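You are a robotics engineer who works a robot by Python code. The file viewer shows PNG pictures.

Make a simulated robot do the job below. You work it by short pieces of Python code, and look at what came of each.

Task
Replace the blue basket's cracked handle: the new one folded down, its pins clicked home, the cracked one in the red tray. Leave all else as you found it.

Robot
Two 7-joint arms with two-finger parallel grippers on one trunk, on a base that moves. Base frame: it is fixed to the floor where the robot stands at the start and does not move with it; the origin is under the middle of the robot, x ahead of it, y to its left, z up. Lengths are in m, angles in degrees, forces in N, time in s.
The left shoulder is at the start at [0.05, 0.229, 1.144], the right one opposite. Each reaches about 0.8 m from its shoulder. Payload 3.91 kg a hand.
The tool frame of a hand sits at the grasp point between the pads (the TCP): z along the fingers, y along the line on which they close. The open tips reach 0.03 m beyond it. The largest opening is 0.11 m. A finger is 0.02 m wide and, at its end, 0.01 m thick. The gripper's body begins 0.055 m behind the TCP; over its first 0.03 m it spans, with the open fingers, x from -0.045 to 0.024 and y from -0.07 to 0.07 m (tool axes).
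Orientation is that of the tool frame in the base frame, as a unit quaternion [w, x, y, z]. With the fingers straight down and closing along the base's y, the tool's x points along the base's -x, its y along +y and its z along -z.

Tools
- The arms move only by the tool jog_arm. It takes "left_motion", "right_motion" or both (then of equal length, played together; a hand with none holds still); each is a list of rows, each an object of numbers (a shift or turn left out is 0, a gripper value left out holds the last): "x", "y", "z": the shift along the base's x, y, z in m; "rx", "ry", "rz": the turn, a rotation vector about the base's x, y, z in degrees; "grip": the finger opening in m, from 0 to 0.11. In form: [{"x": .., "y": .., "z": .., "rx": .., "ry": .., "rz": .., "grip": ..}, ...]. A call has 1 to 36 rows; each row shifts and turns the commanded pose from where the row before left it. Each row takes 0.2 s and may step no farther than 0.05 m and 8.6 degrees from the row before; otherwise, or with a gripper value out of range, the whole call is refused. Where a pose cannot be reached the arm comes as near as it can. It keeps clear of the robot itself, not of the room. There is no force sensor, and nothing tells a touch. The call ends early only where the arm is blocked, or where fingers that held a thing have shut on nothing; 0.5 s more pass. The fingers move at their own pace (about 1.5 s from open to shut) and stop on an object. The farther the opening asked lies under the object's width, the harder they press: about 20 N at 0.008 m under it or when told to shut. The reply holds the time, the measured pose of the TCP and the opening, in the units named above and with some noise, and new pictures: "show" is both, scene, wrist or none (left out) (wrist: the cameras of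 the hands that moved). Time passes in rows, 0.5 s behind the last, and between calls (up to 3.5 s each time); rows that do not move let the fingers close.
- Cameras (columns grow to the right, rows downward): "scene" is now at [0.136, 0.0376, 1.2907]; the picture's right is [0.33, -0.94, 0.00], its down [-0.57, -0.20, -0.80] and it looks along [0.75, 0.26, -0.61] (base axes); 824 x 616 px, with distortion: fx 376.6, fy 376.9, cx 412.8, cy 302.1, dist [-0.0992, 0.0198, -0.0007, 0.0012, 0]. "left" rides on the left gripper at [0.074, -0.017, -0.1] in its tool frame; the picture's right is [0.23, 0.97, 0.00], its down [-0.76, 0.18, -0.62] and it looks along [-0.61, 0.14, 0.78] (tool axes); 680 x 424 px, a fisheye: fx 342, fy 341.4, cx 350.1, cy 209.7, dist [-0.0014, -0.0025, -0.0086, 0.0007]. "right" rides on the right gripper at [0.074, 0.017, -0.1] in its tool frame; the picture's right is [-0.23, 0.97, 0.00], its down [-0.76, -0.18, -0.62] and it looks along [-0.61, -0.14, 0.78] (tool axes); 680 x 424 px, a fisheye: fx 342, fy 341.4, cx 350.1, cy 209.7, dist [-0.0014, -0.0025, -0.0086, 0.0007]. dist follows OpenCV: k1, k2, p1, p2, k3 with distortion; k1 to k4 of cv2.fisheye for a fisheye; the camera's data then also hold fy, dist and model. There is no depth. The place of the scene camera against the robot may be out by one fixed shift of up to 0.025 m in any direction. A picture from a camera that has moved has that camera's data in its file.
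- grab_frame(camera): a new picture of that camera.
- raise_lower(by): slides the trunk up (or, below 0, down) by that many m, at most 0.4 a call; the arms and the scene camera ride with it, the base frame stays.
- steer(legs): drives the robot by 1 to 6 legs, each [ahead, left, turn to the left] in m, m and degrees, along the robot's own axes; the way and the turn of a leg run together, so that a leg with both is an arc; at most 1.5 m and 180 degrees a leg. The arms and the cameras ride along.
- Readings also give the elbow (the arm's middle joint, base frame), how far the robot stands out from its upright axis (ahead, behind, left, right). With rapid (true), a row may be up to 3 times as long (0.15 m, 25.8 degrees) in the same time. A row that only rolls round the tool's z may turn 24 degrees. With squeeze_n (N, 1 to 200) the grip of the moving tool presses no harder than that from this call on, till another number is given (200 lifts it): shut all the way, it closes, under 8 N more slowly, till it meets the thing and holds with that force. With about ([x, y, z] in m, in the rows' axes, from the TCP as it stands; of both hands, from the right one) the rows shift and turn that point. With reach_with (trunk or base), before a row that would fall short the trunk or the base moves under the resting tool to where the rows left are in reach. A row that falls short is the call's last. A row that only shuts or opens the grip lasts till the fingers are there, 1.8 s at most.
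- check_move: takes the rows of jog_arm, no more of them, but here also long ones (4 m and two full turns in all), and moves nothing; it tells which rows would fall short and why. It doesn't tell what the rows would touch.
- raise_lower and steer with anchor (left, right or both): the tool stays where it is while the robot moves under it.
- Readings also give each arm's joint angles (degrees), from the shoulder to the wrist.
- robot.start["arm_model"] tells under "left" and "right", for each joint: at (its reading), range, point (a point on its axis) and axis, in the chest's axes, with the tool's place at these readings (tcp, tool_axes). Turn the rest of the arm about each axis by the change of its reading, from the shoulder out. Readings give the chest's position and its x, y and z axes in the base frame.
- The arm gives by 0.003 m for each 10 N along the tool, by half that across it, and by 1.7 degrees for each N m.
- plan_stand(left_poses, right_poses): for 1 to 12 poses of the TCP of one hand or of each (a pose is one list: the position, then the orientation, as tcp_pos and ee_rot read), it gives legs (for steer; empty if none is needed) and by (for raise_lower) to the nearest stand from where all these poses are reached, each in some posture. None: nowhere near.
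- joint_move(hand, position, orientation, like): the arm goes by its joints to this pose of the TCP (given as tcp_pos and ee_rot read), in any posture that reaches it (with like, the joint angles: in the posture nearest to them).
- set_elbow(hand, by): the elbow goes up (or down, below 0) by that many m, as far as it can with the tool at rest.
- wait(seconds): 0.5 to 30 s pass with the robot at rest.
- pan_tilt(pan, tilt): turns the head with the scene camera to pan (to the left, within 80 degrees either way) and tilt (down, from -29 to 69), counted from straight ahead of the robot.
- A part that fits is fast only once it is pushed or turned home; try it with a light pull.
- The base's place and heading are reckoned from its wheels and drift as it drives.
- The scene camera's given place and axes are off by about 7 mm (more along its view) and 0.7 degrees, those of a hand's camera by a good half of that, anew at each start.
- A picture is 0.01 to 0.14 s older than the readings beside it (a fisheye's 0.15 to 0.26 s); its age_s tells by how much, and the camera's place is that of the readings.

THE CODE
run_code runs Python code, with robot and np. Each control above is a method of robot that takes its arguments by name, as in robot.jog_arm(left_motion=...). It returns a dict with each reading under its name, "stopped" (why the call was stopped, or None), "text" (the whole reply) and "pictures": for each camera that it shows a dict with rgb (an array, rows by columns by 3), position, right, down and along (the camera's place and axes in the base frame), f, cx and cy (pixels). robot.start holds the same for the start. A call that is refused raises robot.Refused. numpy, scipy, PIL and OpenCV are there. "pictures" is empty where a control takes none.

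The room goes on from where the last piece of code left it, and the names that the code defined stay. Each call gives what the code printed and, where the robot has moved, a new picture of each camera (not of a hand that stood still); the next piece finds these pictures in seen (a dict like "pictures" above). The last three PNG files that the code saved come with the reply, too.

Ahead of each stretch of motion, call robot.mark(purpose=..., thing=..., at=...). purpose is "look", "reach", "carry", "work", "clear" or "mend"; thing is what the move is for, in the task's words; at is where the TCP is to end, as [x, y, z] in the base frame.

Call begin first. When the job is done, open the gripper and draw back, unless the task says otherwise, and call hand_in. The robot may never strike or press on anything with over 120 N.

Request:
begin()

```text
The code runs in /workdir/runs/start0.
time: 0.0
left_tcp_pos: [0.4162, 0.3489, 1.1529]
left_ee_rot: [0.0, 0.0, 1.0, 0.0]
left_gripper_width: 0.11
left_joint angles: [-21.7, 128.0, 33.9, 97.6, 125.4, -91.4, 26.4]
left_elbow: [0.1398, 0.4673, 1.3242]
right_tcp_pos: [0.4161, 0.0079, 1.1702]
right_ee_rot: [0.0, -0.001, 1.0, 0.001]
right_gripper_width: 0.11
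right_joint angles: [104.6, 7.9, -68.1, 81.8, -77.8, 115.2, -100.6]
right_elbow: [0.3479, -0.2532, 1.2288]
trunk travel left (down, up): [-0.364, 0.139]
robot x, y, heading: [0.0031, 0.0025, -0.2]
stands out: [0.461, 0.295, 0.54, 0.32]
chest position: [0.0002, 0.0002, 1.1442]
chest axes: [[1.0, 0.0, 0.0], [0.0, 1.0, 0.0], [0.0, 0.0, 1.0]]
head pan, tilt: [19.4, 37.3]
at 0 s; pictures: scene, right, left
```

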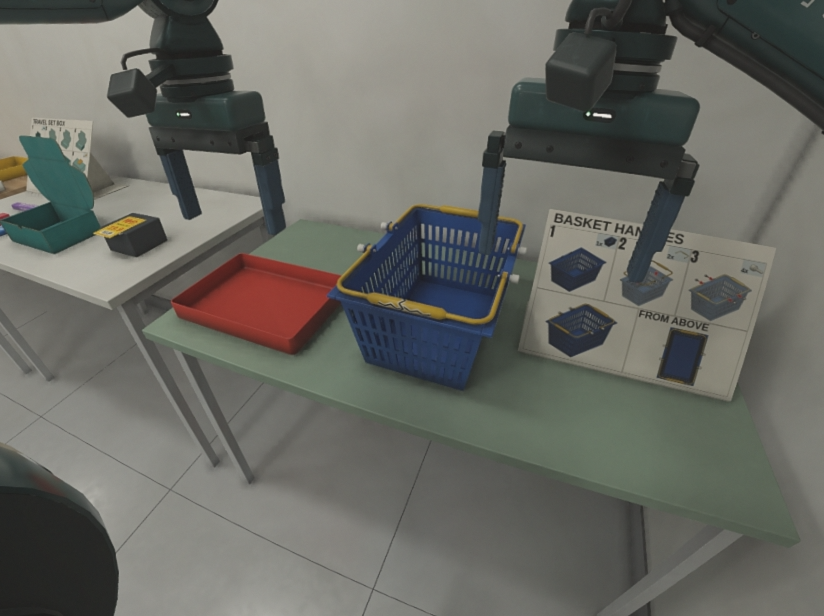

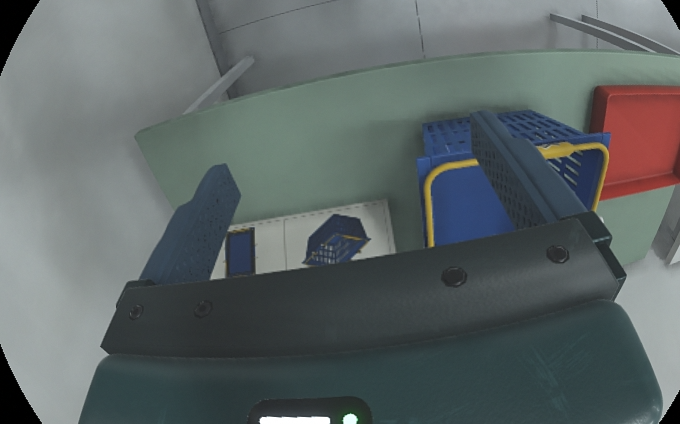

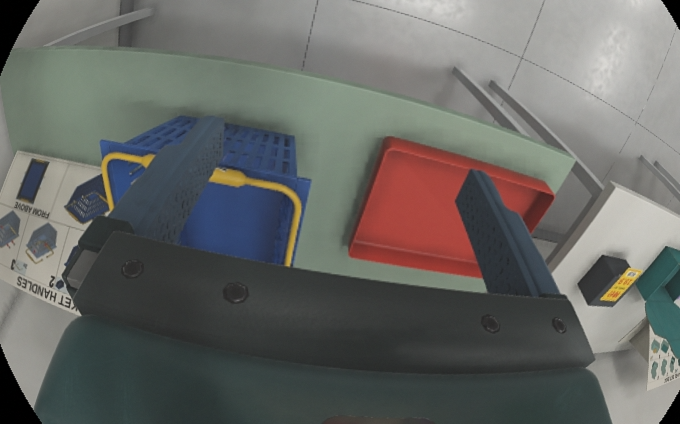

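```python
from PIL import Image
import cv2
print(robot.start.keys())
for k,v in robot.start.items():
    if k not in('pictures','text'): print(k,v)
p=robot.start['pictures']
for c in p: print(c,{k:v for k,v in p[c].items() if k!='rgb'})
def crop(pic,box,s,name):
    a=pic['rgb'] if isinstance(pic,dict) else pic
    im=Image.fromarray(np.asarray(a).astype(np.uint8)).crop(box)
    im=im.resize((int(im.width*s),int(im.height*s)),Image.BICUBIC); im.save(name)
crop(p['scene'],(310,180,560,400),4,'a.png')
crop(p['scene'],(510,195,790,410),4,'b.png')
crop(p['scene'],(0,100,260,320),4,'c.png')
```

```text
dict_keys(['stopped', 'text', 'time', 'left_tcp_pos', 'left_ee_rot', 'left_gripper_width', 'left_joint angles', 'left_elbow', 'right_tcp_pos', 'right_ee_rot', 'right_gripper_width', 'right_joint angles', 'right_elbow', 'trunk travel left (down, up)', 'robot x, y, heading', 'stands out', 'chest position', 'chest axes', 'head pan, tilt', 'pictures', 'arm_model'])
stopped None
time 0.0
left_tcp_pos [0.4162, 0.3489, 1.1529]
left_ee_rot [0.0, 0.0, 1.0, 0.0]
left_gripper_width 0.11
left_joint angles [-21.7, 128.0, 33.9, 97.6, 125.4, -91.4, 26.4]
left_elbow [0.1398, 0.4673, 1.3242]
right_tcp_pos [0.4161, 0.0079, 1.1702]
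right_ee_rot [0.0, -0.001, 1.0, 0.001]
right_gripper_width 0.11
right_joint angles [104.6, 7.9, -68.1, 81.8, -77.8, 115.2, -100.6]
right_elbow [0.3479, -0.2532, 1.2288]
trunk travel left (down, up) [-0.364, 0.139]
robot x, y, heading [0.0031, 0.0025, -0.2]
stands out [0.461, 0.295, 0.54, 0.32]
chest position [0.0002, 0.0002, 1.1442]
chest axes [[1.0, 0.0, 0.0], [0.0, 1.0, 0.0], [0.0, 0.0, 1.0]]
head pan, tilt [19.4, 37.3]
arm_model {'left': {'at': [-21.72, 127.95, 33.86, 97.61, 125.41, -91.36, 26.44], 'range': [[-66.0, 170.0], [-23.0, 147.0], [-147.0, 147.0], [2.0, 144.0], [-164.0, 164.0], [-115.0, 115.0], [-172.0, 172.0]], 'point': [[0.05, 0.1646, 0.0], [0.05, 0.229, 0.0], [0.0712, 0.3023, 0.0531], [0.1392, 0.4666, 0.1791], [0.2322, 0.4387, 0.193], [0.4149, 0.3481, 0.198], [0.415, 0.3481, 0.143]], 'axis': [[0.0, -1.0, 0.0], [0.929, 0.0, -0.3701], [-0.2276, -0.7885, -0.5713], [0.2752, 0.5107, -0.8145], [-0.8957, 0.444, -0.0242], [-0.4442, -0.8959, -0.0005], [-0.0007, -0.0002, 1.0]], 'slides': [False, False, False, False, False, False, False], 'tcp': [0.4151, 0.3481, 0.008], 'tool_axes': [[-1.0, -0.0012, -0.0007], [-0.0012, 1.0, 0.0002], [0.0007, 0.0002, -1.0]]}, 'right': {'at': [104.58, 7.95, -68.07, 81.83, -77.83, 115.16, -100.56], 'range': [[-66.0, 170.0], [-23.0, 147.0], [-147.0, 147.0], [2.0, 144.0], [-164.0, 164.0], [-115.0, 115.0], [-172.0, 172.0]], 'point': [[0.05, -0.1646, 0.0], [0.05, -0.229, 0.0], [0.1391, -0.2419, 0.0232], [0.3477, -0.2535, 0.0852], [0.3826, -0.1734, 0.1298], [0.4164, 0.0081, 0.2166], [0.4164, 0.0081, 0.1616]], 'axis': [[0.0, -1.0, 0.0], [0.2518, 0.0, -0.9678], [0.9585, -0.1383, 0.2494], [-0.2835, -0.3699, 0.8847], [0.166, 0.8897, 0.4252], [-0.983, 0.1834, 0.0], [0.0, 0.0, -1.0]], 'slides': [False, False, False, False, False, False, False], 'tcp':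 [0.4164, 0.0081, 0.0266], 'tool_axes': [[-1.0, 0.0001, 0.0], [0.0001, 1.0, 0.0], [0.0, 0.0, -1.0]]}}
scene {'position': array([0.136 , 0.0376, 1.2907]), 'right': array([ 0.3317, -0.9434,  0.    ]), 'down': array([-0.5714, -0.2009, -0.7957]), 'along': array([ 0.7507,  0.2639, -0.6056]), 'f': 376.6, 'cx': 412.8, 'cy': 302.1, 'fy': 376.9, 'dist': array([-0.0992,  0.0198, -0.0007,  0.0012,  0.    ]), 'model': 'radial', 'age_s': 0.03}
right {'position': array([0.3421, 0.0258, 1.2721]), 'right': array([2.262e-01, 9.741e-01, 4.000e-04]), 'down': array([ 0.7615, -0.1771,  0.6236]), 'along': array([ 0.6075, -0.1408, -0.7818]), 'f': 342.0, 'cx': 350.1, 'cy': 209.7, 'fy': 341.4, 'dist': array([-0.0014, -0.0025, -0.0086,  0.0007]), 'model': 'fisheye', 'age_s': 0.248}
left {'position': array([0.3403, 0.329 , 1.2536]), 'right': array([-0.2294,  0.9734, -0.    ]), 'down': array([0.7618, 0.1795, 0.6225]), 'along': array([ 0.6059,  0.1428, -0.7826]), 'f': 342.0, 'cx': 350.1, 'cy': 209.7, 'fy': 341.4, 'dist': array([-0.0014, -0.0025, -0.0086,  0.0007]), 'model': 'fisheye', 'age_s': 0.186}
at 0 s; pictures: a.png, b.png, c.png
```

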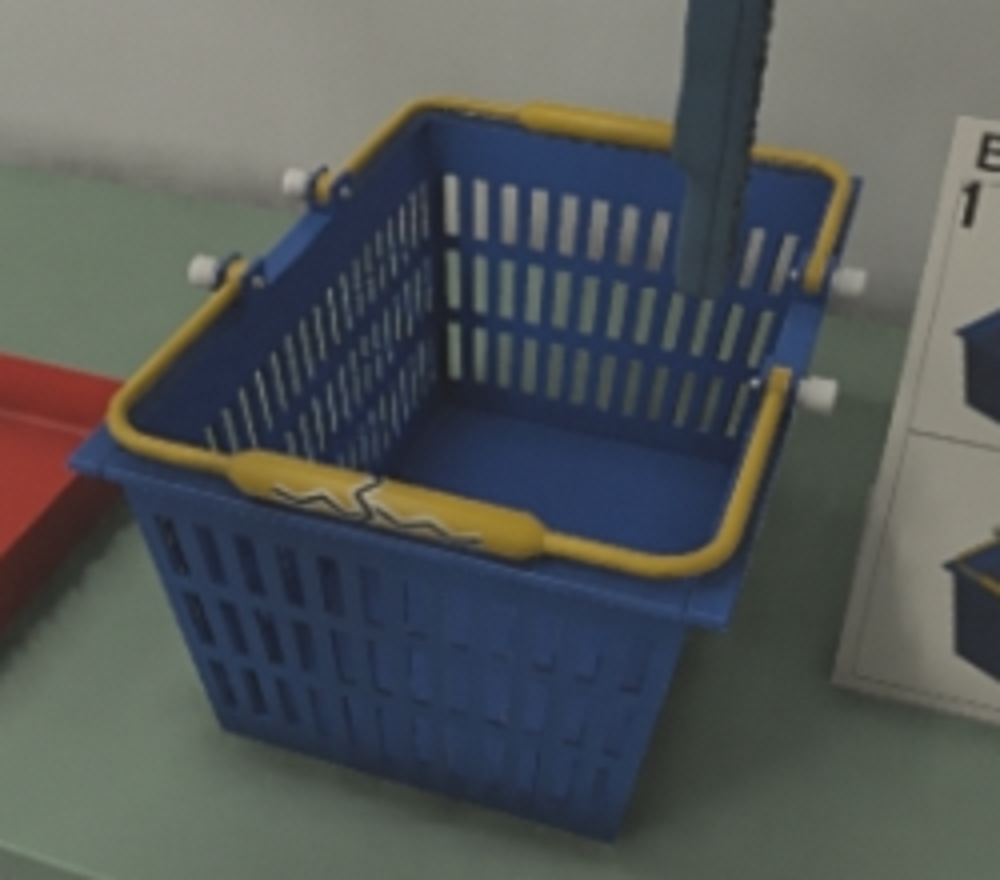

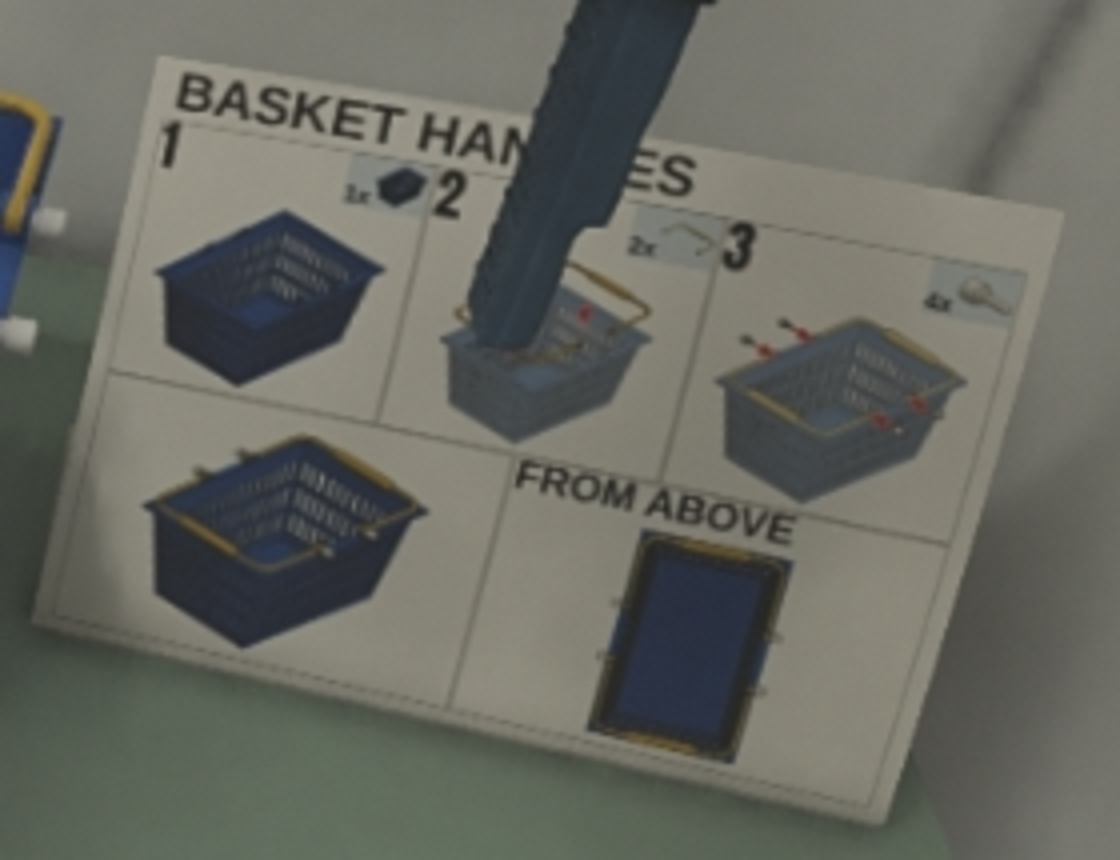

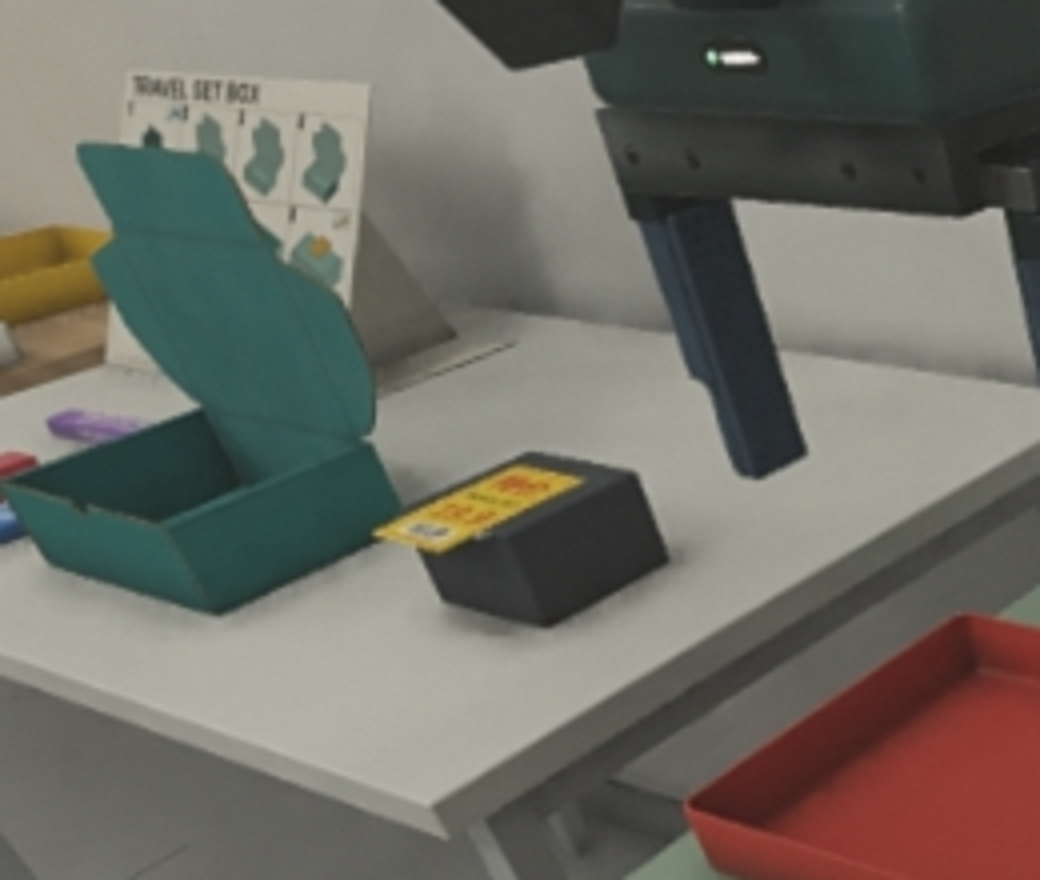

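```python
robot.mark(purpose="look", thing="new handle", at=[0.4162,0.3489,1.1529])
r=robot.pan_tilt(pan=70,tilt=25)
print(r['text'])
Image.fromarray(r['pictures']['scene']['rgb']).save('a.png')
P1=r['pictures']['scene']
```

```text
time: 1.6
left_tcp_pos: [0.4162, 0.3489, 1.1529]
left_ee_rot: [0.0, 0.0, 1.0, 0.0]
left_gripper_width: 0.11
left_joint angles: [-21.7, 128.0, 33.9, 97.6, 125.4, -91.4, 26.4]
left_elbow: [0.1398, 0.4673, 1.3242]
right_tcp_pos: [0.4161, 0.0079, 1.1702]
right_ee_rot: [0.0, -0.001, 1.0, 0.001]
right_gripper_width: 0.11
right_joint angles: [104.6, 7.9, -68.1, 81.8, -77.8, 115.2, -100.6]
right_elbow: [0.3479, -0.2532, 1.2288]
trunk travel left (down, up): [-0.364, 0.139]
robot x, y, heading: [0.0031, 0.0025, -0.2]
stands out: [0.461, 0.295, 0.54, 0.32]
chest position: [0.0002, 0.0002, 1.1442]
chest axes: [[1.0, 0.0, 0.0], [0.0, 1.0, 0.0], [0.0, 0.0, 1.0]]
head pan, tilt: [70.0, 25.0]
at 2 s; pictures: scene, a.png
```

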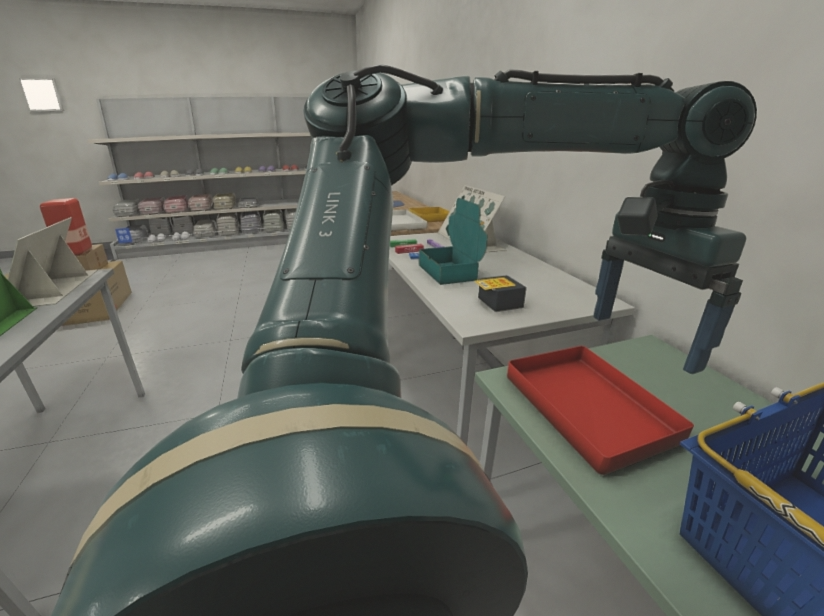

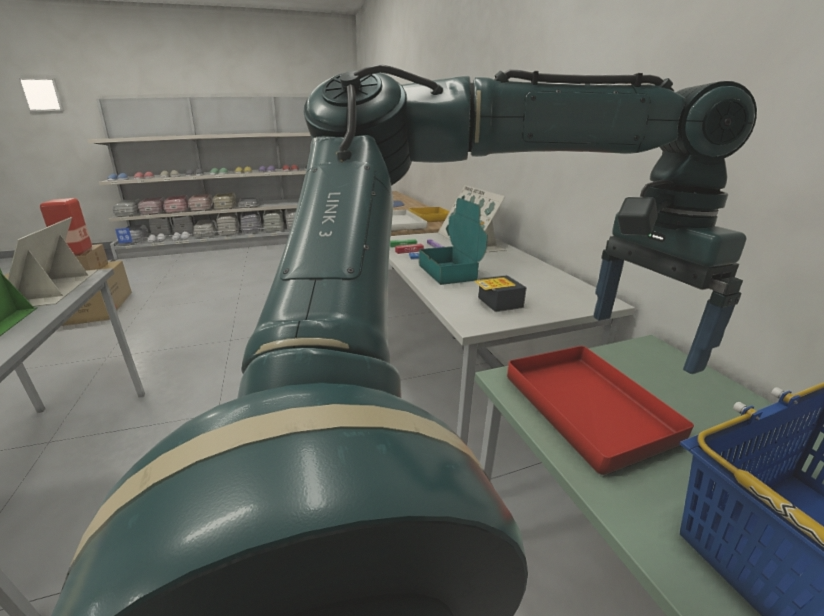

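```python
crop(P1,(370,170,530,300),7,'a.png')
crop(P1,(0,180,160,400),4,'b.png')
r=robot.pan_tilt(pan=-70,tilt=25)
P2=r['pictures']['scene']
```

```text
at 4 s; pictures: scene, a.png, b.png
```

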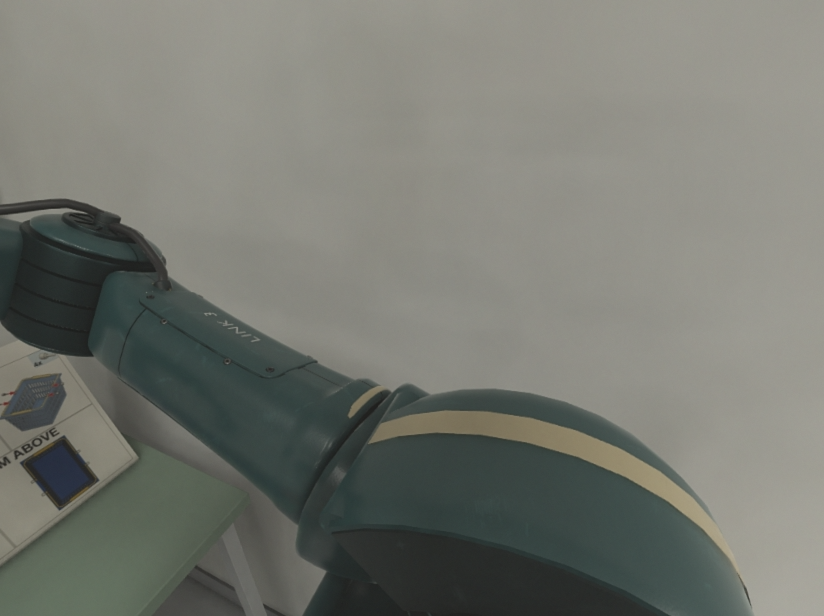

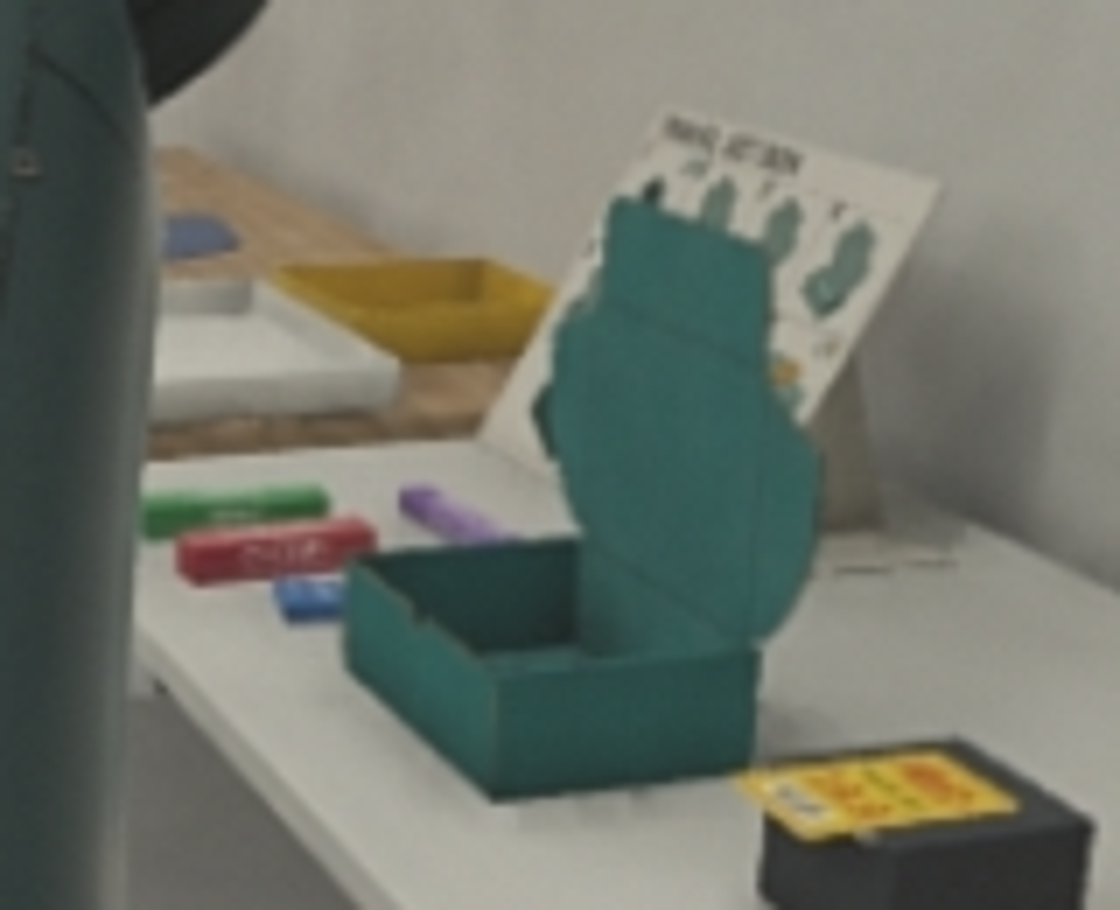

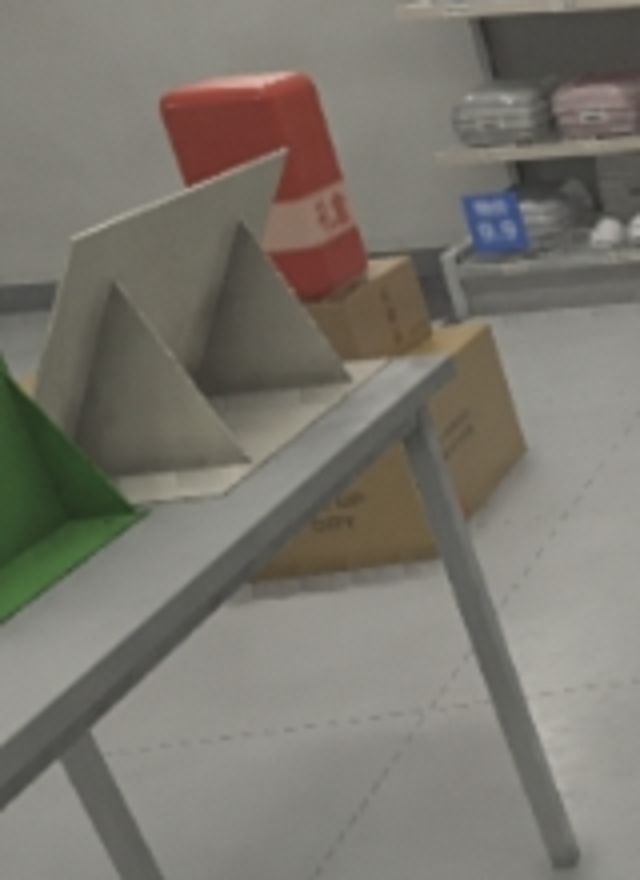

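```python
from scipy.spatial.transform import Rotation as Rot
np.set_printoptions(precision=4,suppress=True,linewidth=160)
def Kmat(p): return np.array([[p['f'],0,p['cx']],[0,p.get('fy',p['f']),p['cy']],[0,0,1.]])
def Rcam(p):
    R=np.array([p['right'],p['down'],p['along']],float).T
    u,s,vt=np.linalg.svd(R); return u@vt
def ray(p,u,v):
    pt=np.array([[[u,v]]],float)
    if p['model']=='fisheye': n=cv2.fisheye.undistortPoints(pt,Kmat(p),np.array(p['dist'],float))
    else: n=cv2.undistortPointsIter(pt,Kmat(p),np.array(p['dist'],float),None,None,(3,100,1e-9))
    d=Rcam(p)@np.array([n[0,0,0],n[0,0,1],1]); return np.array(p['position'],float),d/np.linalg.norm(d)
def proj(p,X):
    X=np.atleast_2d(np.array(X,float)); Xc=(X-np.array(p['position']))@Rcam(p)
    K=Kmat(p); d=np.array(p['dist'],float)
    if p['model']=='fisheye':
        r=np.hypot(Xc[:,0],Xc[:,1])+1e-12; th=np.arctan2(r,Xc[:,2])
        td=th*(1+d[0]*th**2+d[1]*th**4+d[2]*th**6+d[3]*th**8)
        return np.c_[K[0,0]*td*Xc[:,0]/r+K[0,2],K[1,1]*td*Xc[:,1]/r+K[1,2]]
    uv,_=cv2.projectPoints(Xc,np.zeros(3),np.zeros(3),K,d); return uv[:,0]
def onz(p,u,v,z):
    o,d=ray(p,u,v); return o+d*(z-o[2])/d[2]
def tri(obs):
    A=np.zeros((3,3));b=np.zeros(3);rs=[]
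    for p,u,v in obs:
        o,d=ray(p,u,v);M=np.eye(3)-np.outer(d,d);A+=M;b+=M@o;rs.append((o,d))
    X=np.linalg.solve(A,b)
    return X,[round(float(np.linalg.norm(np.cross(X-o,d))),4) for o,d in rs]
S0=p['scene'];L0=p['left'];R0=p['right']
print('table front-left',tri([(S0,143,331),(L0,575,157),(P1,476,373)]))
print('table front-right',tri([(S0,799,541),(R0,135,133)]))
print('basket rim FL',tri([(S0,328,295),(L0,311,179),(R0,611,133),(P1,681,442)]))
print('basket rim FR',tri([(S0,492,335),(L0,101,141),(R0,417,159)]))
print('crack',tri([(S0,402,304),(R0,553,150)]))
crop(L0,(60,90,340,290),4,'a.png');crop(R0,(390,80,680,290),4,'b.png');crop(P1,(660,360,824,616),4,'c.png')
```

```text
table front-left (array([0.506 , 0.8264, 0.7362]), [0.0045, 0.0038, 0.0074])
table front-right (array([ 0.4698, -0.4134,  0.7539]), [0.0065, 0.0065])
basket rim FL (array([0.5596, 0.3354, 0.925 ]), [0.0009, 0.0013, 0.0032, 0.0043])
basket rim FR (array([0.5518, 0.0595, 0.93  ]), [0.0043, 0.003, 0.0023])
crack (array([0.543 , 0.2048, 0.9629]), [0.0107, 0.0107])
at 4 s; pictures: a.png, b.png, c.png
```

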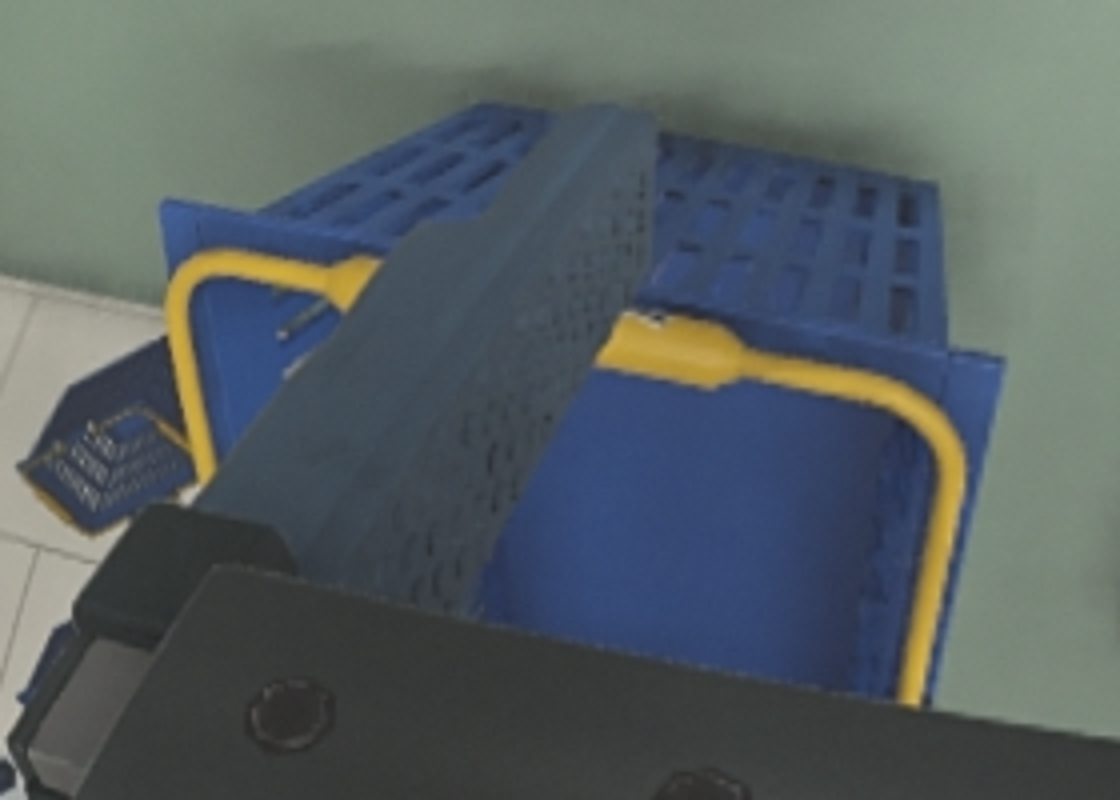

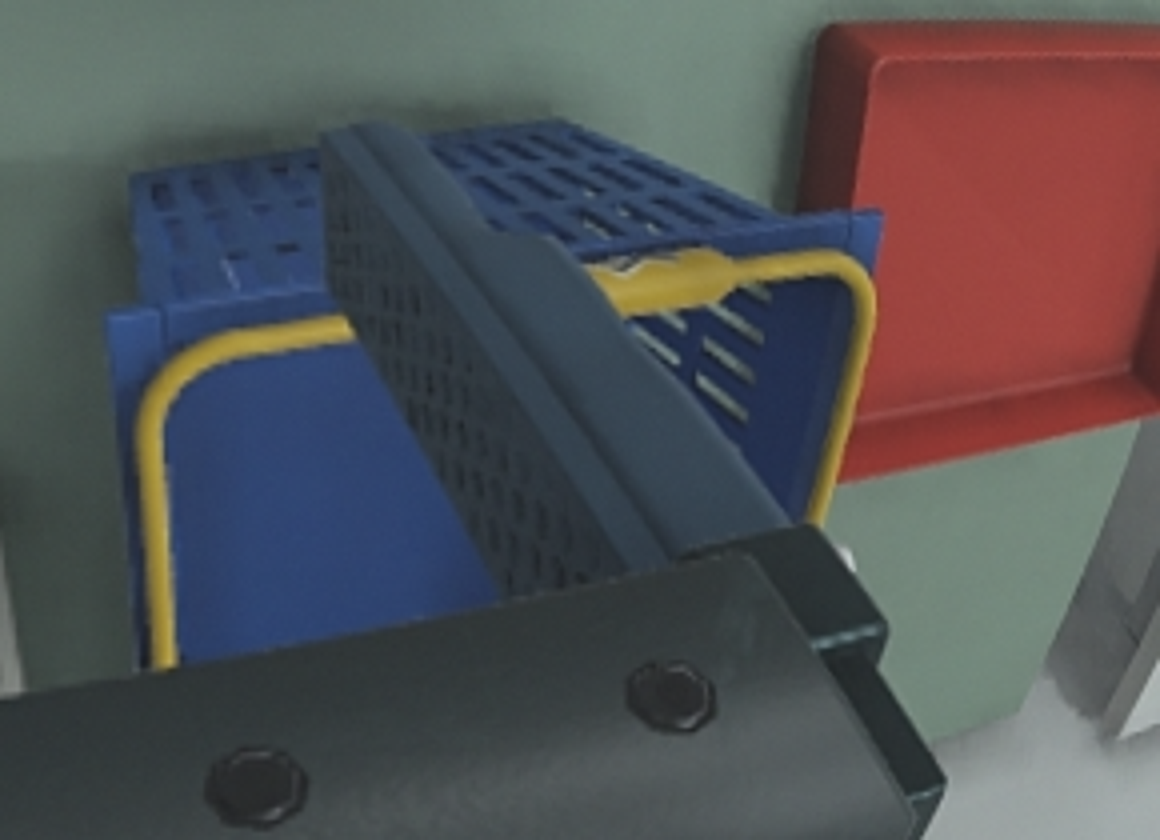

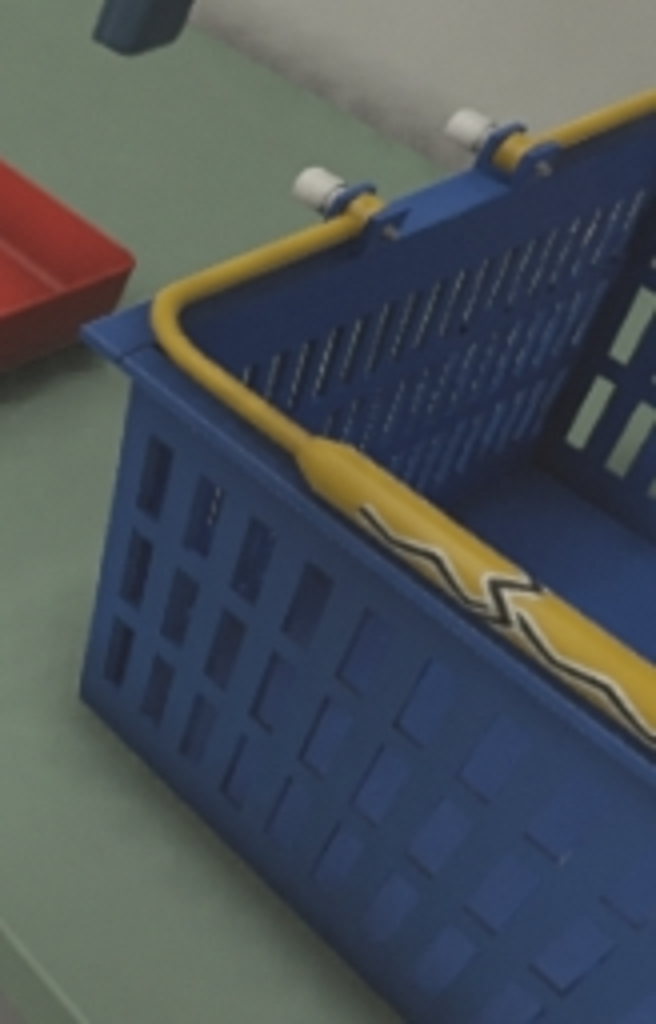

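```python
for n,(u,v,z) in dict(grey_corner=(113,270,.745),grey_edge=(0,368,.745),grey_leg=(141,395,0),grey_leg2=(41,411,0),white_FR=(463,337,.745),white_BR=(637,308,.745),white_FL=(391,262,.745),whitetray=(410,228,.745),yellowtray=(430,220,.745),woodfar=(395,191,.745),shelfL=(113,258,0),shelfR=(285,244,0),box=(131,291,0),box2=(62,324,0),corner=(357,150,1.5),lowleft=(20,600,0)).items():
    print(n,onz(P1,u,v,z))
print(onz(S0,215,465,0),onz(S0,250,483,0),onz(S0,640,520,0),onz(S0,645,610,0), onz(S0,300,219,.745))
print(onz(R0,230,95,0),onz(R0,200,5,0))
```

```text
grey_corner [-0.7278  2.0853  0.745 ]
grey_edge [-0.7614  1.2466  0.745 ]
grey_leg [-0.8248  2.124   0.    ]
grey_leg2 [-1.3437  2.1369  0.    ]
white_FR [0.5454 0.9799 0.745 ]
white_BR [1.2245 0.9417 0.745 ]
white_FL [0.5434 1.7109 0.745 ]
whitetray [0.8435 2.2915 0.745 ]
yellowtray [1.0453 2.4553 0.745 ]
woodfar [1.211  3.7697 0.745 ]
shelfL [-1.9343  5.1665  0.    ]
shelfR [0.1099 4.9322 0.    ]
box [-1.3673  3.8912  0.    ]
box2 [-1.725   3.3227  0.    ]
corner [-0.7463 -3.7275  1.5   ]
lowleft [-0.9304  1.0655  0.    ]
[0.5472 0.9632 0.    ] [ 0.5392  0.795  -0.    ] [ 0.8533 -0.5133  0.    ] [ 0.5846 -0.5062  0.    ] [1.1279 0.7974 0.745 ]
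[ 0.648  -0.5387  0.    ] [ 0.2576 -0.5252  0.    ]
at 4 s; pictures: none, as the robot has not moved
```

```python
robot.mark(purpose="look", thing="new handle", at=[-0.35,0.42,1.15])
r=robot.pan_tilt(pan=45,tilt=28)
P3=r['pictures']['scene']
r=robot.steer(legs=[[0,0,90]])
print(r['text'])
P4=r['pictures']['scene']
```

```text
time: 10.6
left_tcp_pos: [-0.3543, 0.4104, 1.1524]
left_ee_rot: [0.0, 0.712, -0.702, -0.001]
left_gripper_width: 0.11
left_joint angles: [-21.7, 127.9, 33.9, 97.6, 125.4, -91.3, 26.4]
left_elbow: [-0.4678, 0.1328, 1.3232]
right_tcp_pos: [-0.0138, 0.417, 1.1713]
right_ee_rot: [0.0, 0.712, -0.702, 0.0]
right_gripper_width: 0.11
right_joint angles: [104.6, 7.9, -68.1, 81.8, -77.8, 115.2, -100.6]
right_elbow: [0.2486, 0.3521, 1.2274]
trunk travel left (down, up): [-0.364, 0.139]
robot x, y, heading: [0.0001, 0.0016, 90.8]
stands out: [0.461, 0.295, 0.54, 0.32]
chest position: [-0.0, 0.0001, 1.1442]
chest axes: [[-0.013, 0.9999, 0.0001], [-0.9999, -0.013, -0.0002], [-0.0002, -0.0001, 1.0]]
head pan, tilt: [45.0, 28.0]
at 11 s; pictures: scene, right, left
```

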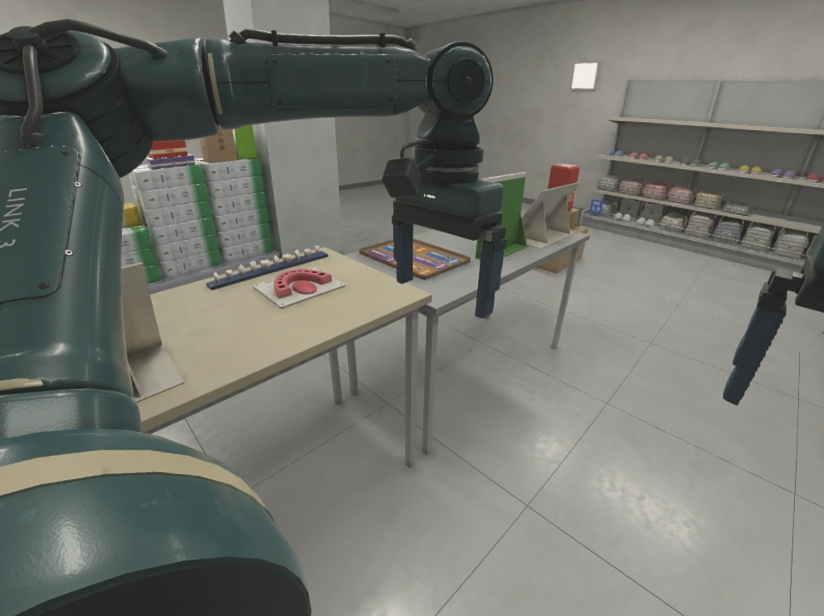

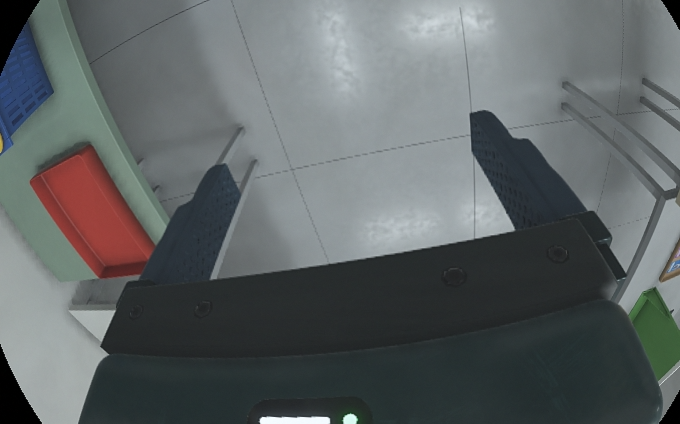

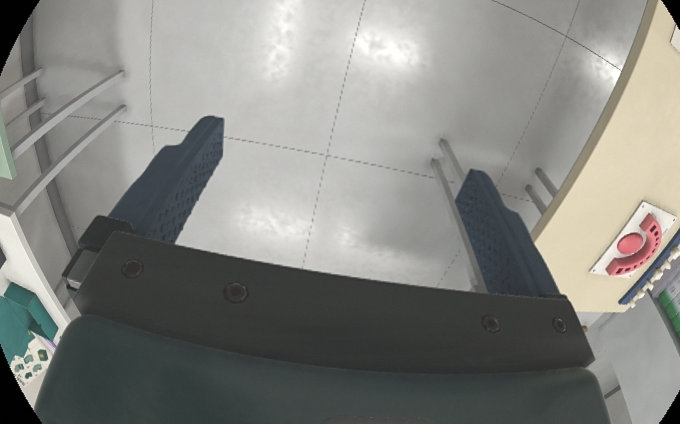

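```python
robot.mark(purpose="look", thing="new handle", at=[-0.37,1.9,1.15])
r=robot.pan_tilt(pan=-35,tilt=28)
P5=r['pictures']['scene']; Image.fromarray(P5['rgb']).save('a.png')
```

```text
at 13 s; pictures: scene, a.png
```

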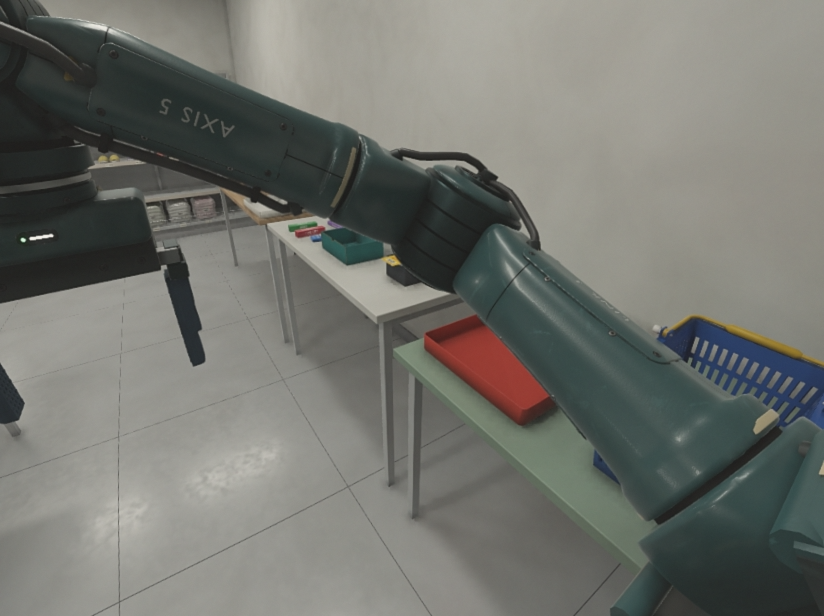

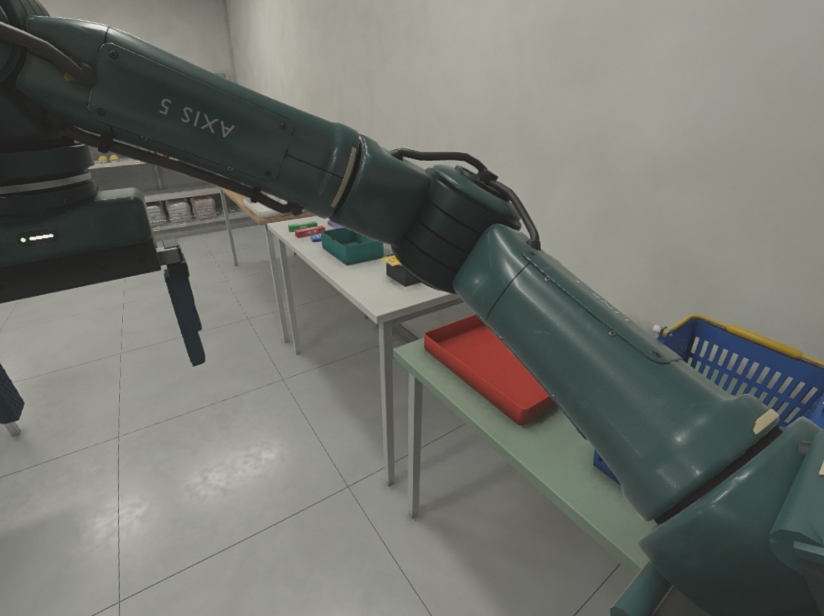

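```python
def leg_to(cur,tgt):
    h=np.radians(cur[2]); d=np.array(tgt[:2])-np.array(cur[:2])
    b=np.array([np.cos(h)*d[0]+np.sin(h)*d[1],-np.sin(h)*d[0]+np.cos(h)*d[1]])
    t=(tgt[2]-cur[2]+180)%360-180; th=np.radians(t)
    if abs(th)>1e-6:
        M=np.array([[np.sin(th),np.cos(th)-1],[1-np.cos(th),np.sin(th)]])/th
        b=np.linalg.solve(M,b)
    return [float(b[0]),float(b[1]),float(t)]
def legs_via(cur,pts):
    out=[]
    for q in pts: out.append(leg_to(cur,q)); cur=q
    return out
r=robot.pan_tilt(pan=19,tilt=33)
lg=legs_via(r['robot x, y, heading'],[[-0.03,1.45,90.8],[-0.035,1.7,90.8],[-0.02,1.95,0]])
print(lg)
r=robot.steer(legs=lg)
print(r['text'])
P6=r['pictures']['scene']
```

```text
[[1.4486790774032845, 0.009874243969462106, 0.0], [0.2500454419040218, 0.001508967535260218, 0.0], [0.2098157546342326, 0.18346238334185488, -90.8]]
time: 26.5
left_tcp_pos: [0.3974, 2.2932, 1.1522]
left_ee_rot: [-0.001, 0.006, 1.0, -0.001]
left_gripper_width: 0.11
left_joint angles: [-21.7, 128.0, 33.9, 97.6, 125.4, -91.4, 26.4]
left_elbow: [0.1244, 2.4169, 1.3222]
right_tcp_pos: [0.3941, 1.9528, 1.171]
right_ee_rot: [-0.001, 0.005, 1.0, 0.0]
right_gripper_width: 0.11
right_joint angles: [104.6, 8.0, -68.1, 81.8, -77.8, 115.1, -100.6]
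right_elbow: [0.324, 1.6941, 1.2304]
trunk travel left (down, up): [-0.364, 0.139]
robot x, y, heading: [-0.0234, 1.9473, -0.7]
stands out: [0.461, 0.295, 0.54, 0.32]
chest position: [-0.0223, 1.9493, 1.145]
chest axes: [[0.9999, -0.0128, 0.0], [0.0128, 0.9999, -0.0002], [0.0, 0.0002, 1.0]]
head pan, tilt: [18.9, 33.1]
cut short: leg 3
at 27 s; pictures: scene, right, left
```

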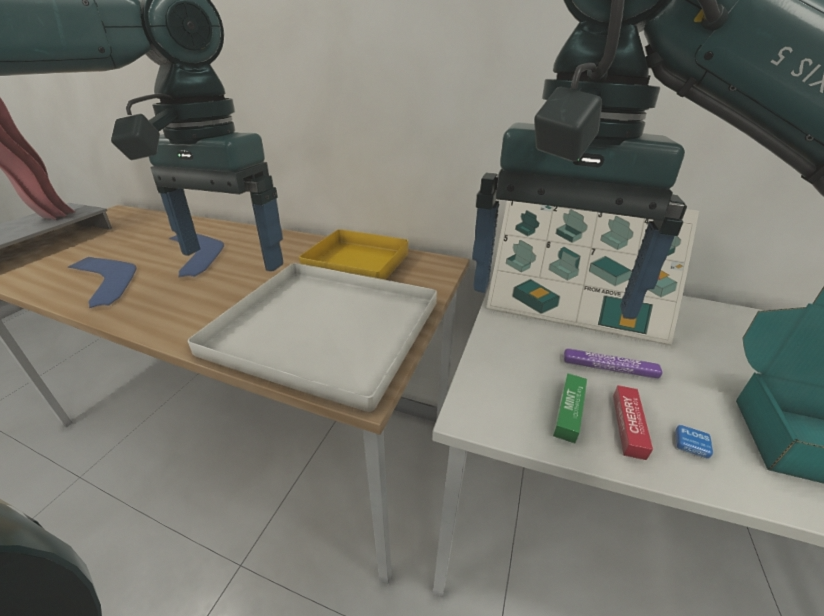

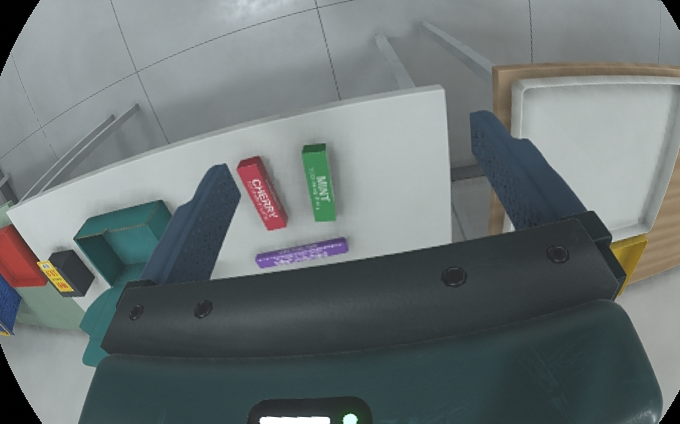

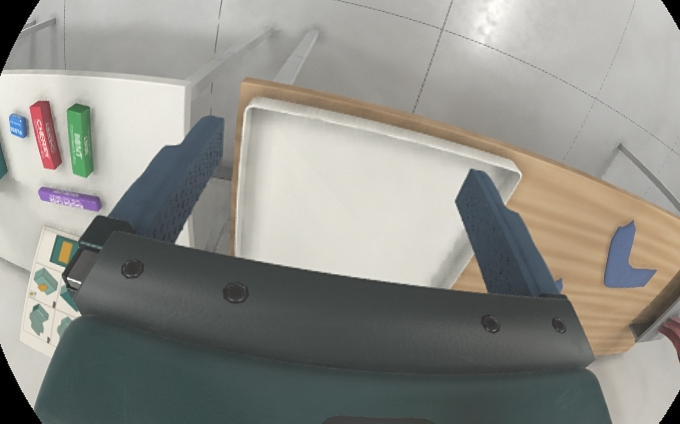

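```python
print(r['stopped'])
crop(seen['right'],(0,170,150,380),5,'a.png')
r=robot.pan_tilt(pan=60,tilt=15)
P7=r['pictures']['scene']; Image.fromarray(P7['rgb']).save('b.png')
r=robot.pan_tilt(pan=-55,tilt=25)
P8=r['pictures']['scene']
```

```text
None
at 30 s; pictures: scene, a.png, b.png
```

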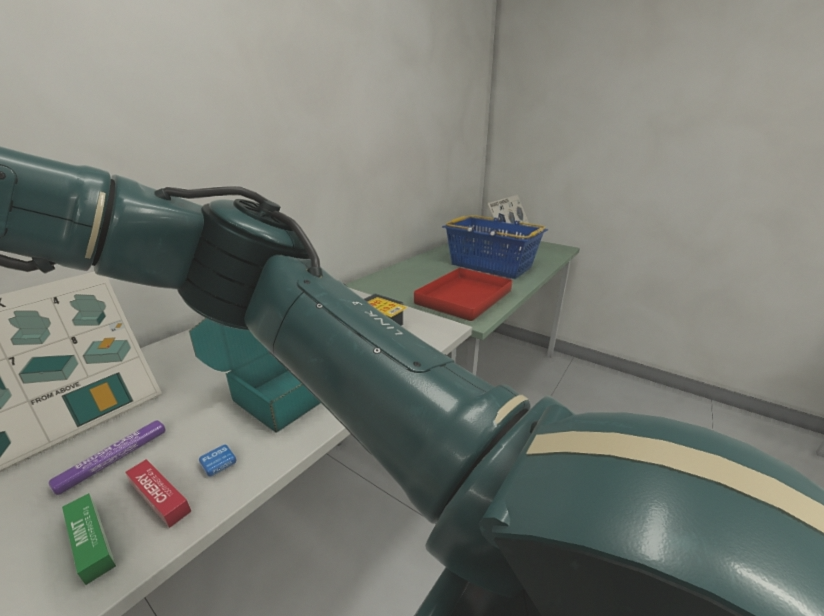

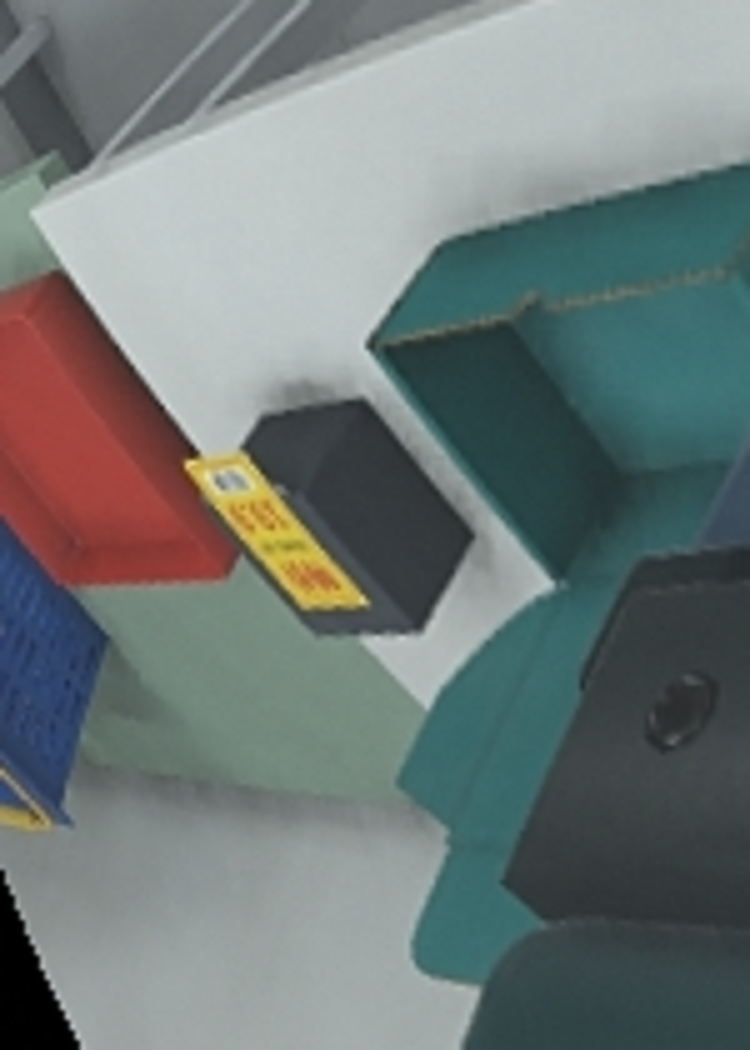

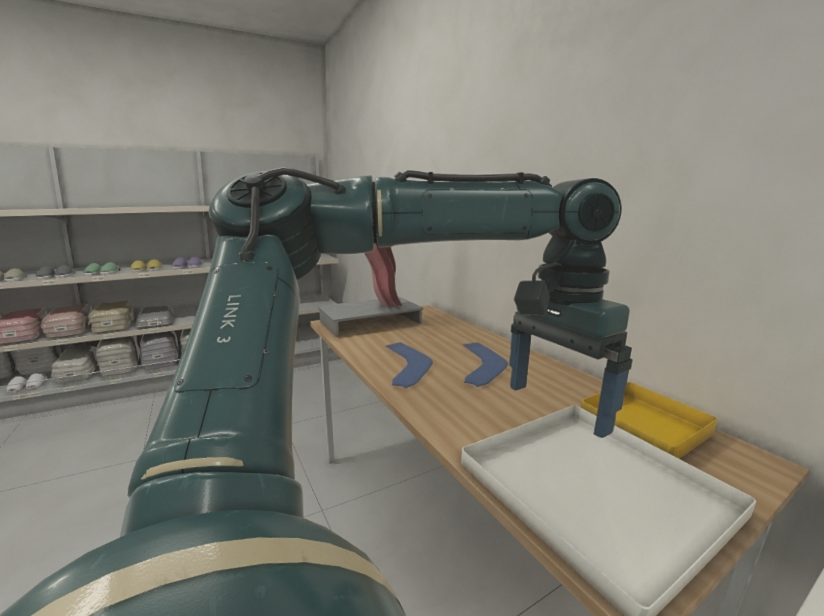

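```python
def avg(cam,n=6):
    ps=[robot.grab_frame(camera=cam)['pictures'][cam] for i in range(n)]
    q=dict(ps[-1]); q['rgb']=np.mean([x['rgb'].astype(float) for x in ps],0).round().astype(np.uint8)
    for k in('position','right','down','along'): q[k]=np.mean([x[k] for x in ps],0)
    return q
P8=avg('scene',4)
crop(P8,(400,180,600,330),6,'a.png')
crop(P4,(340,150,620,320),4.5,'b.png')
crop(P4,(100,110,360,330),4.5,'c.png')
```

```text
at 30 s; pictures: a.png, b.png, c.png
```

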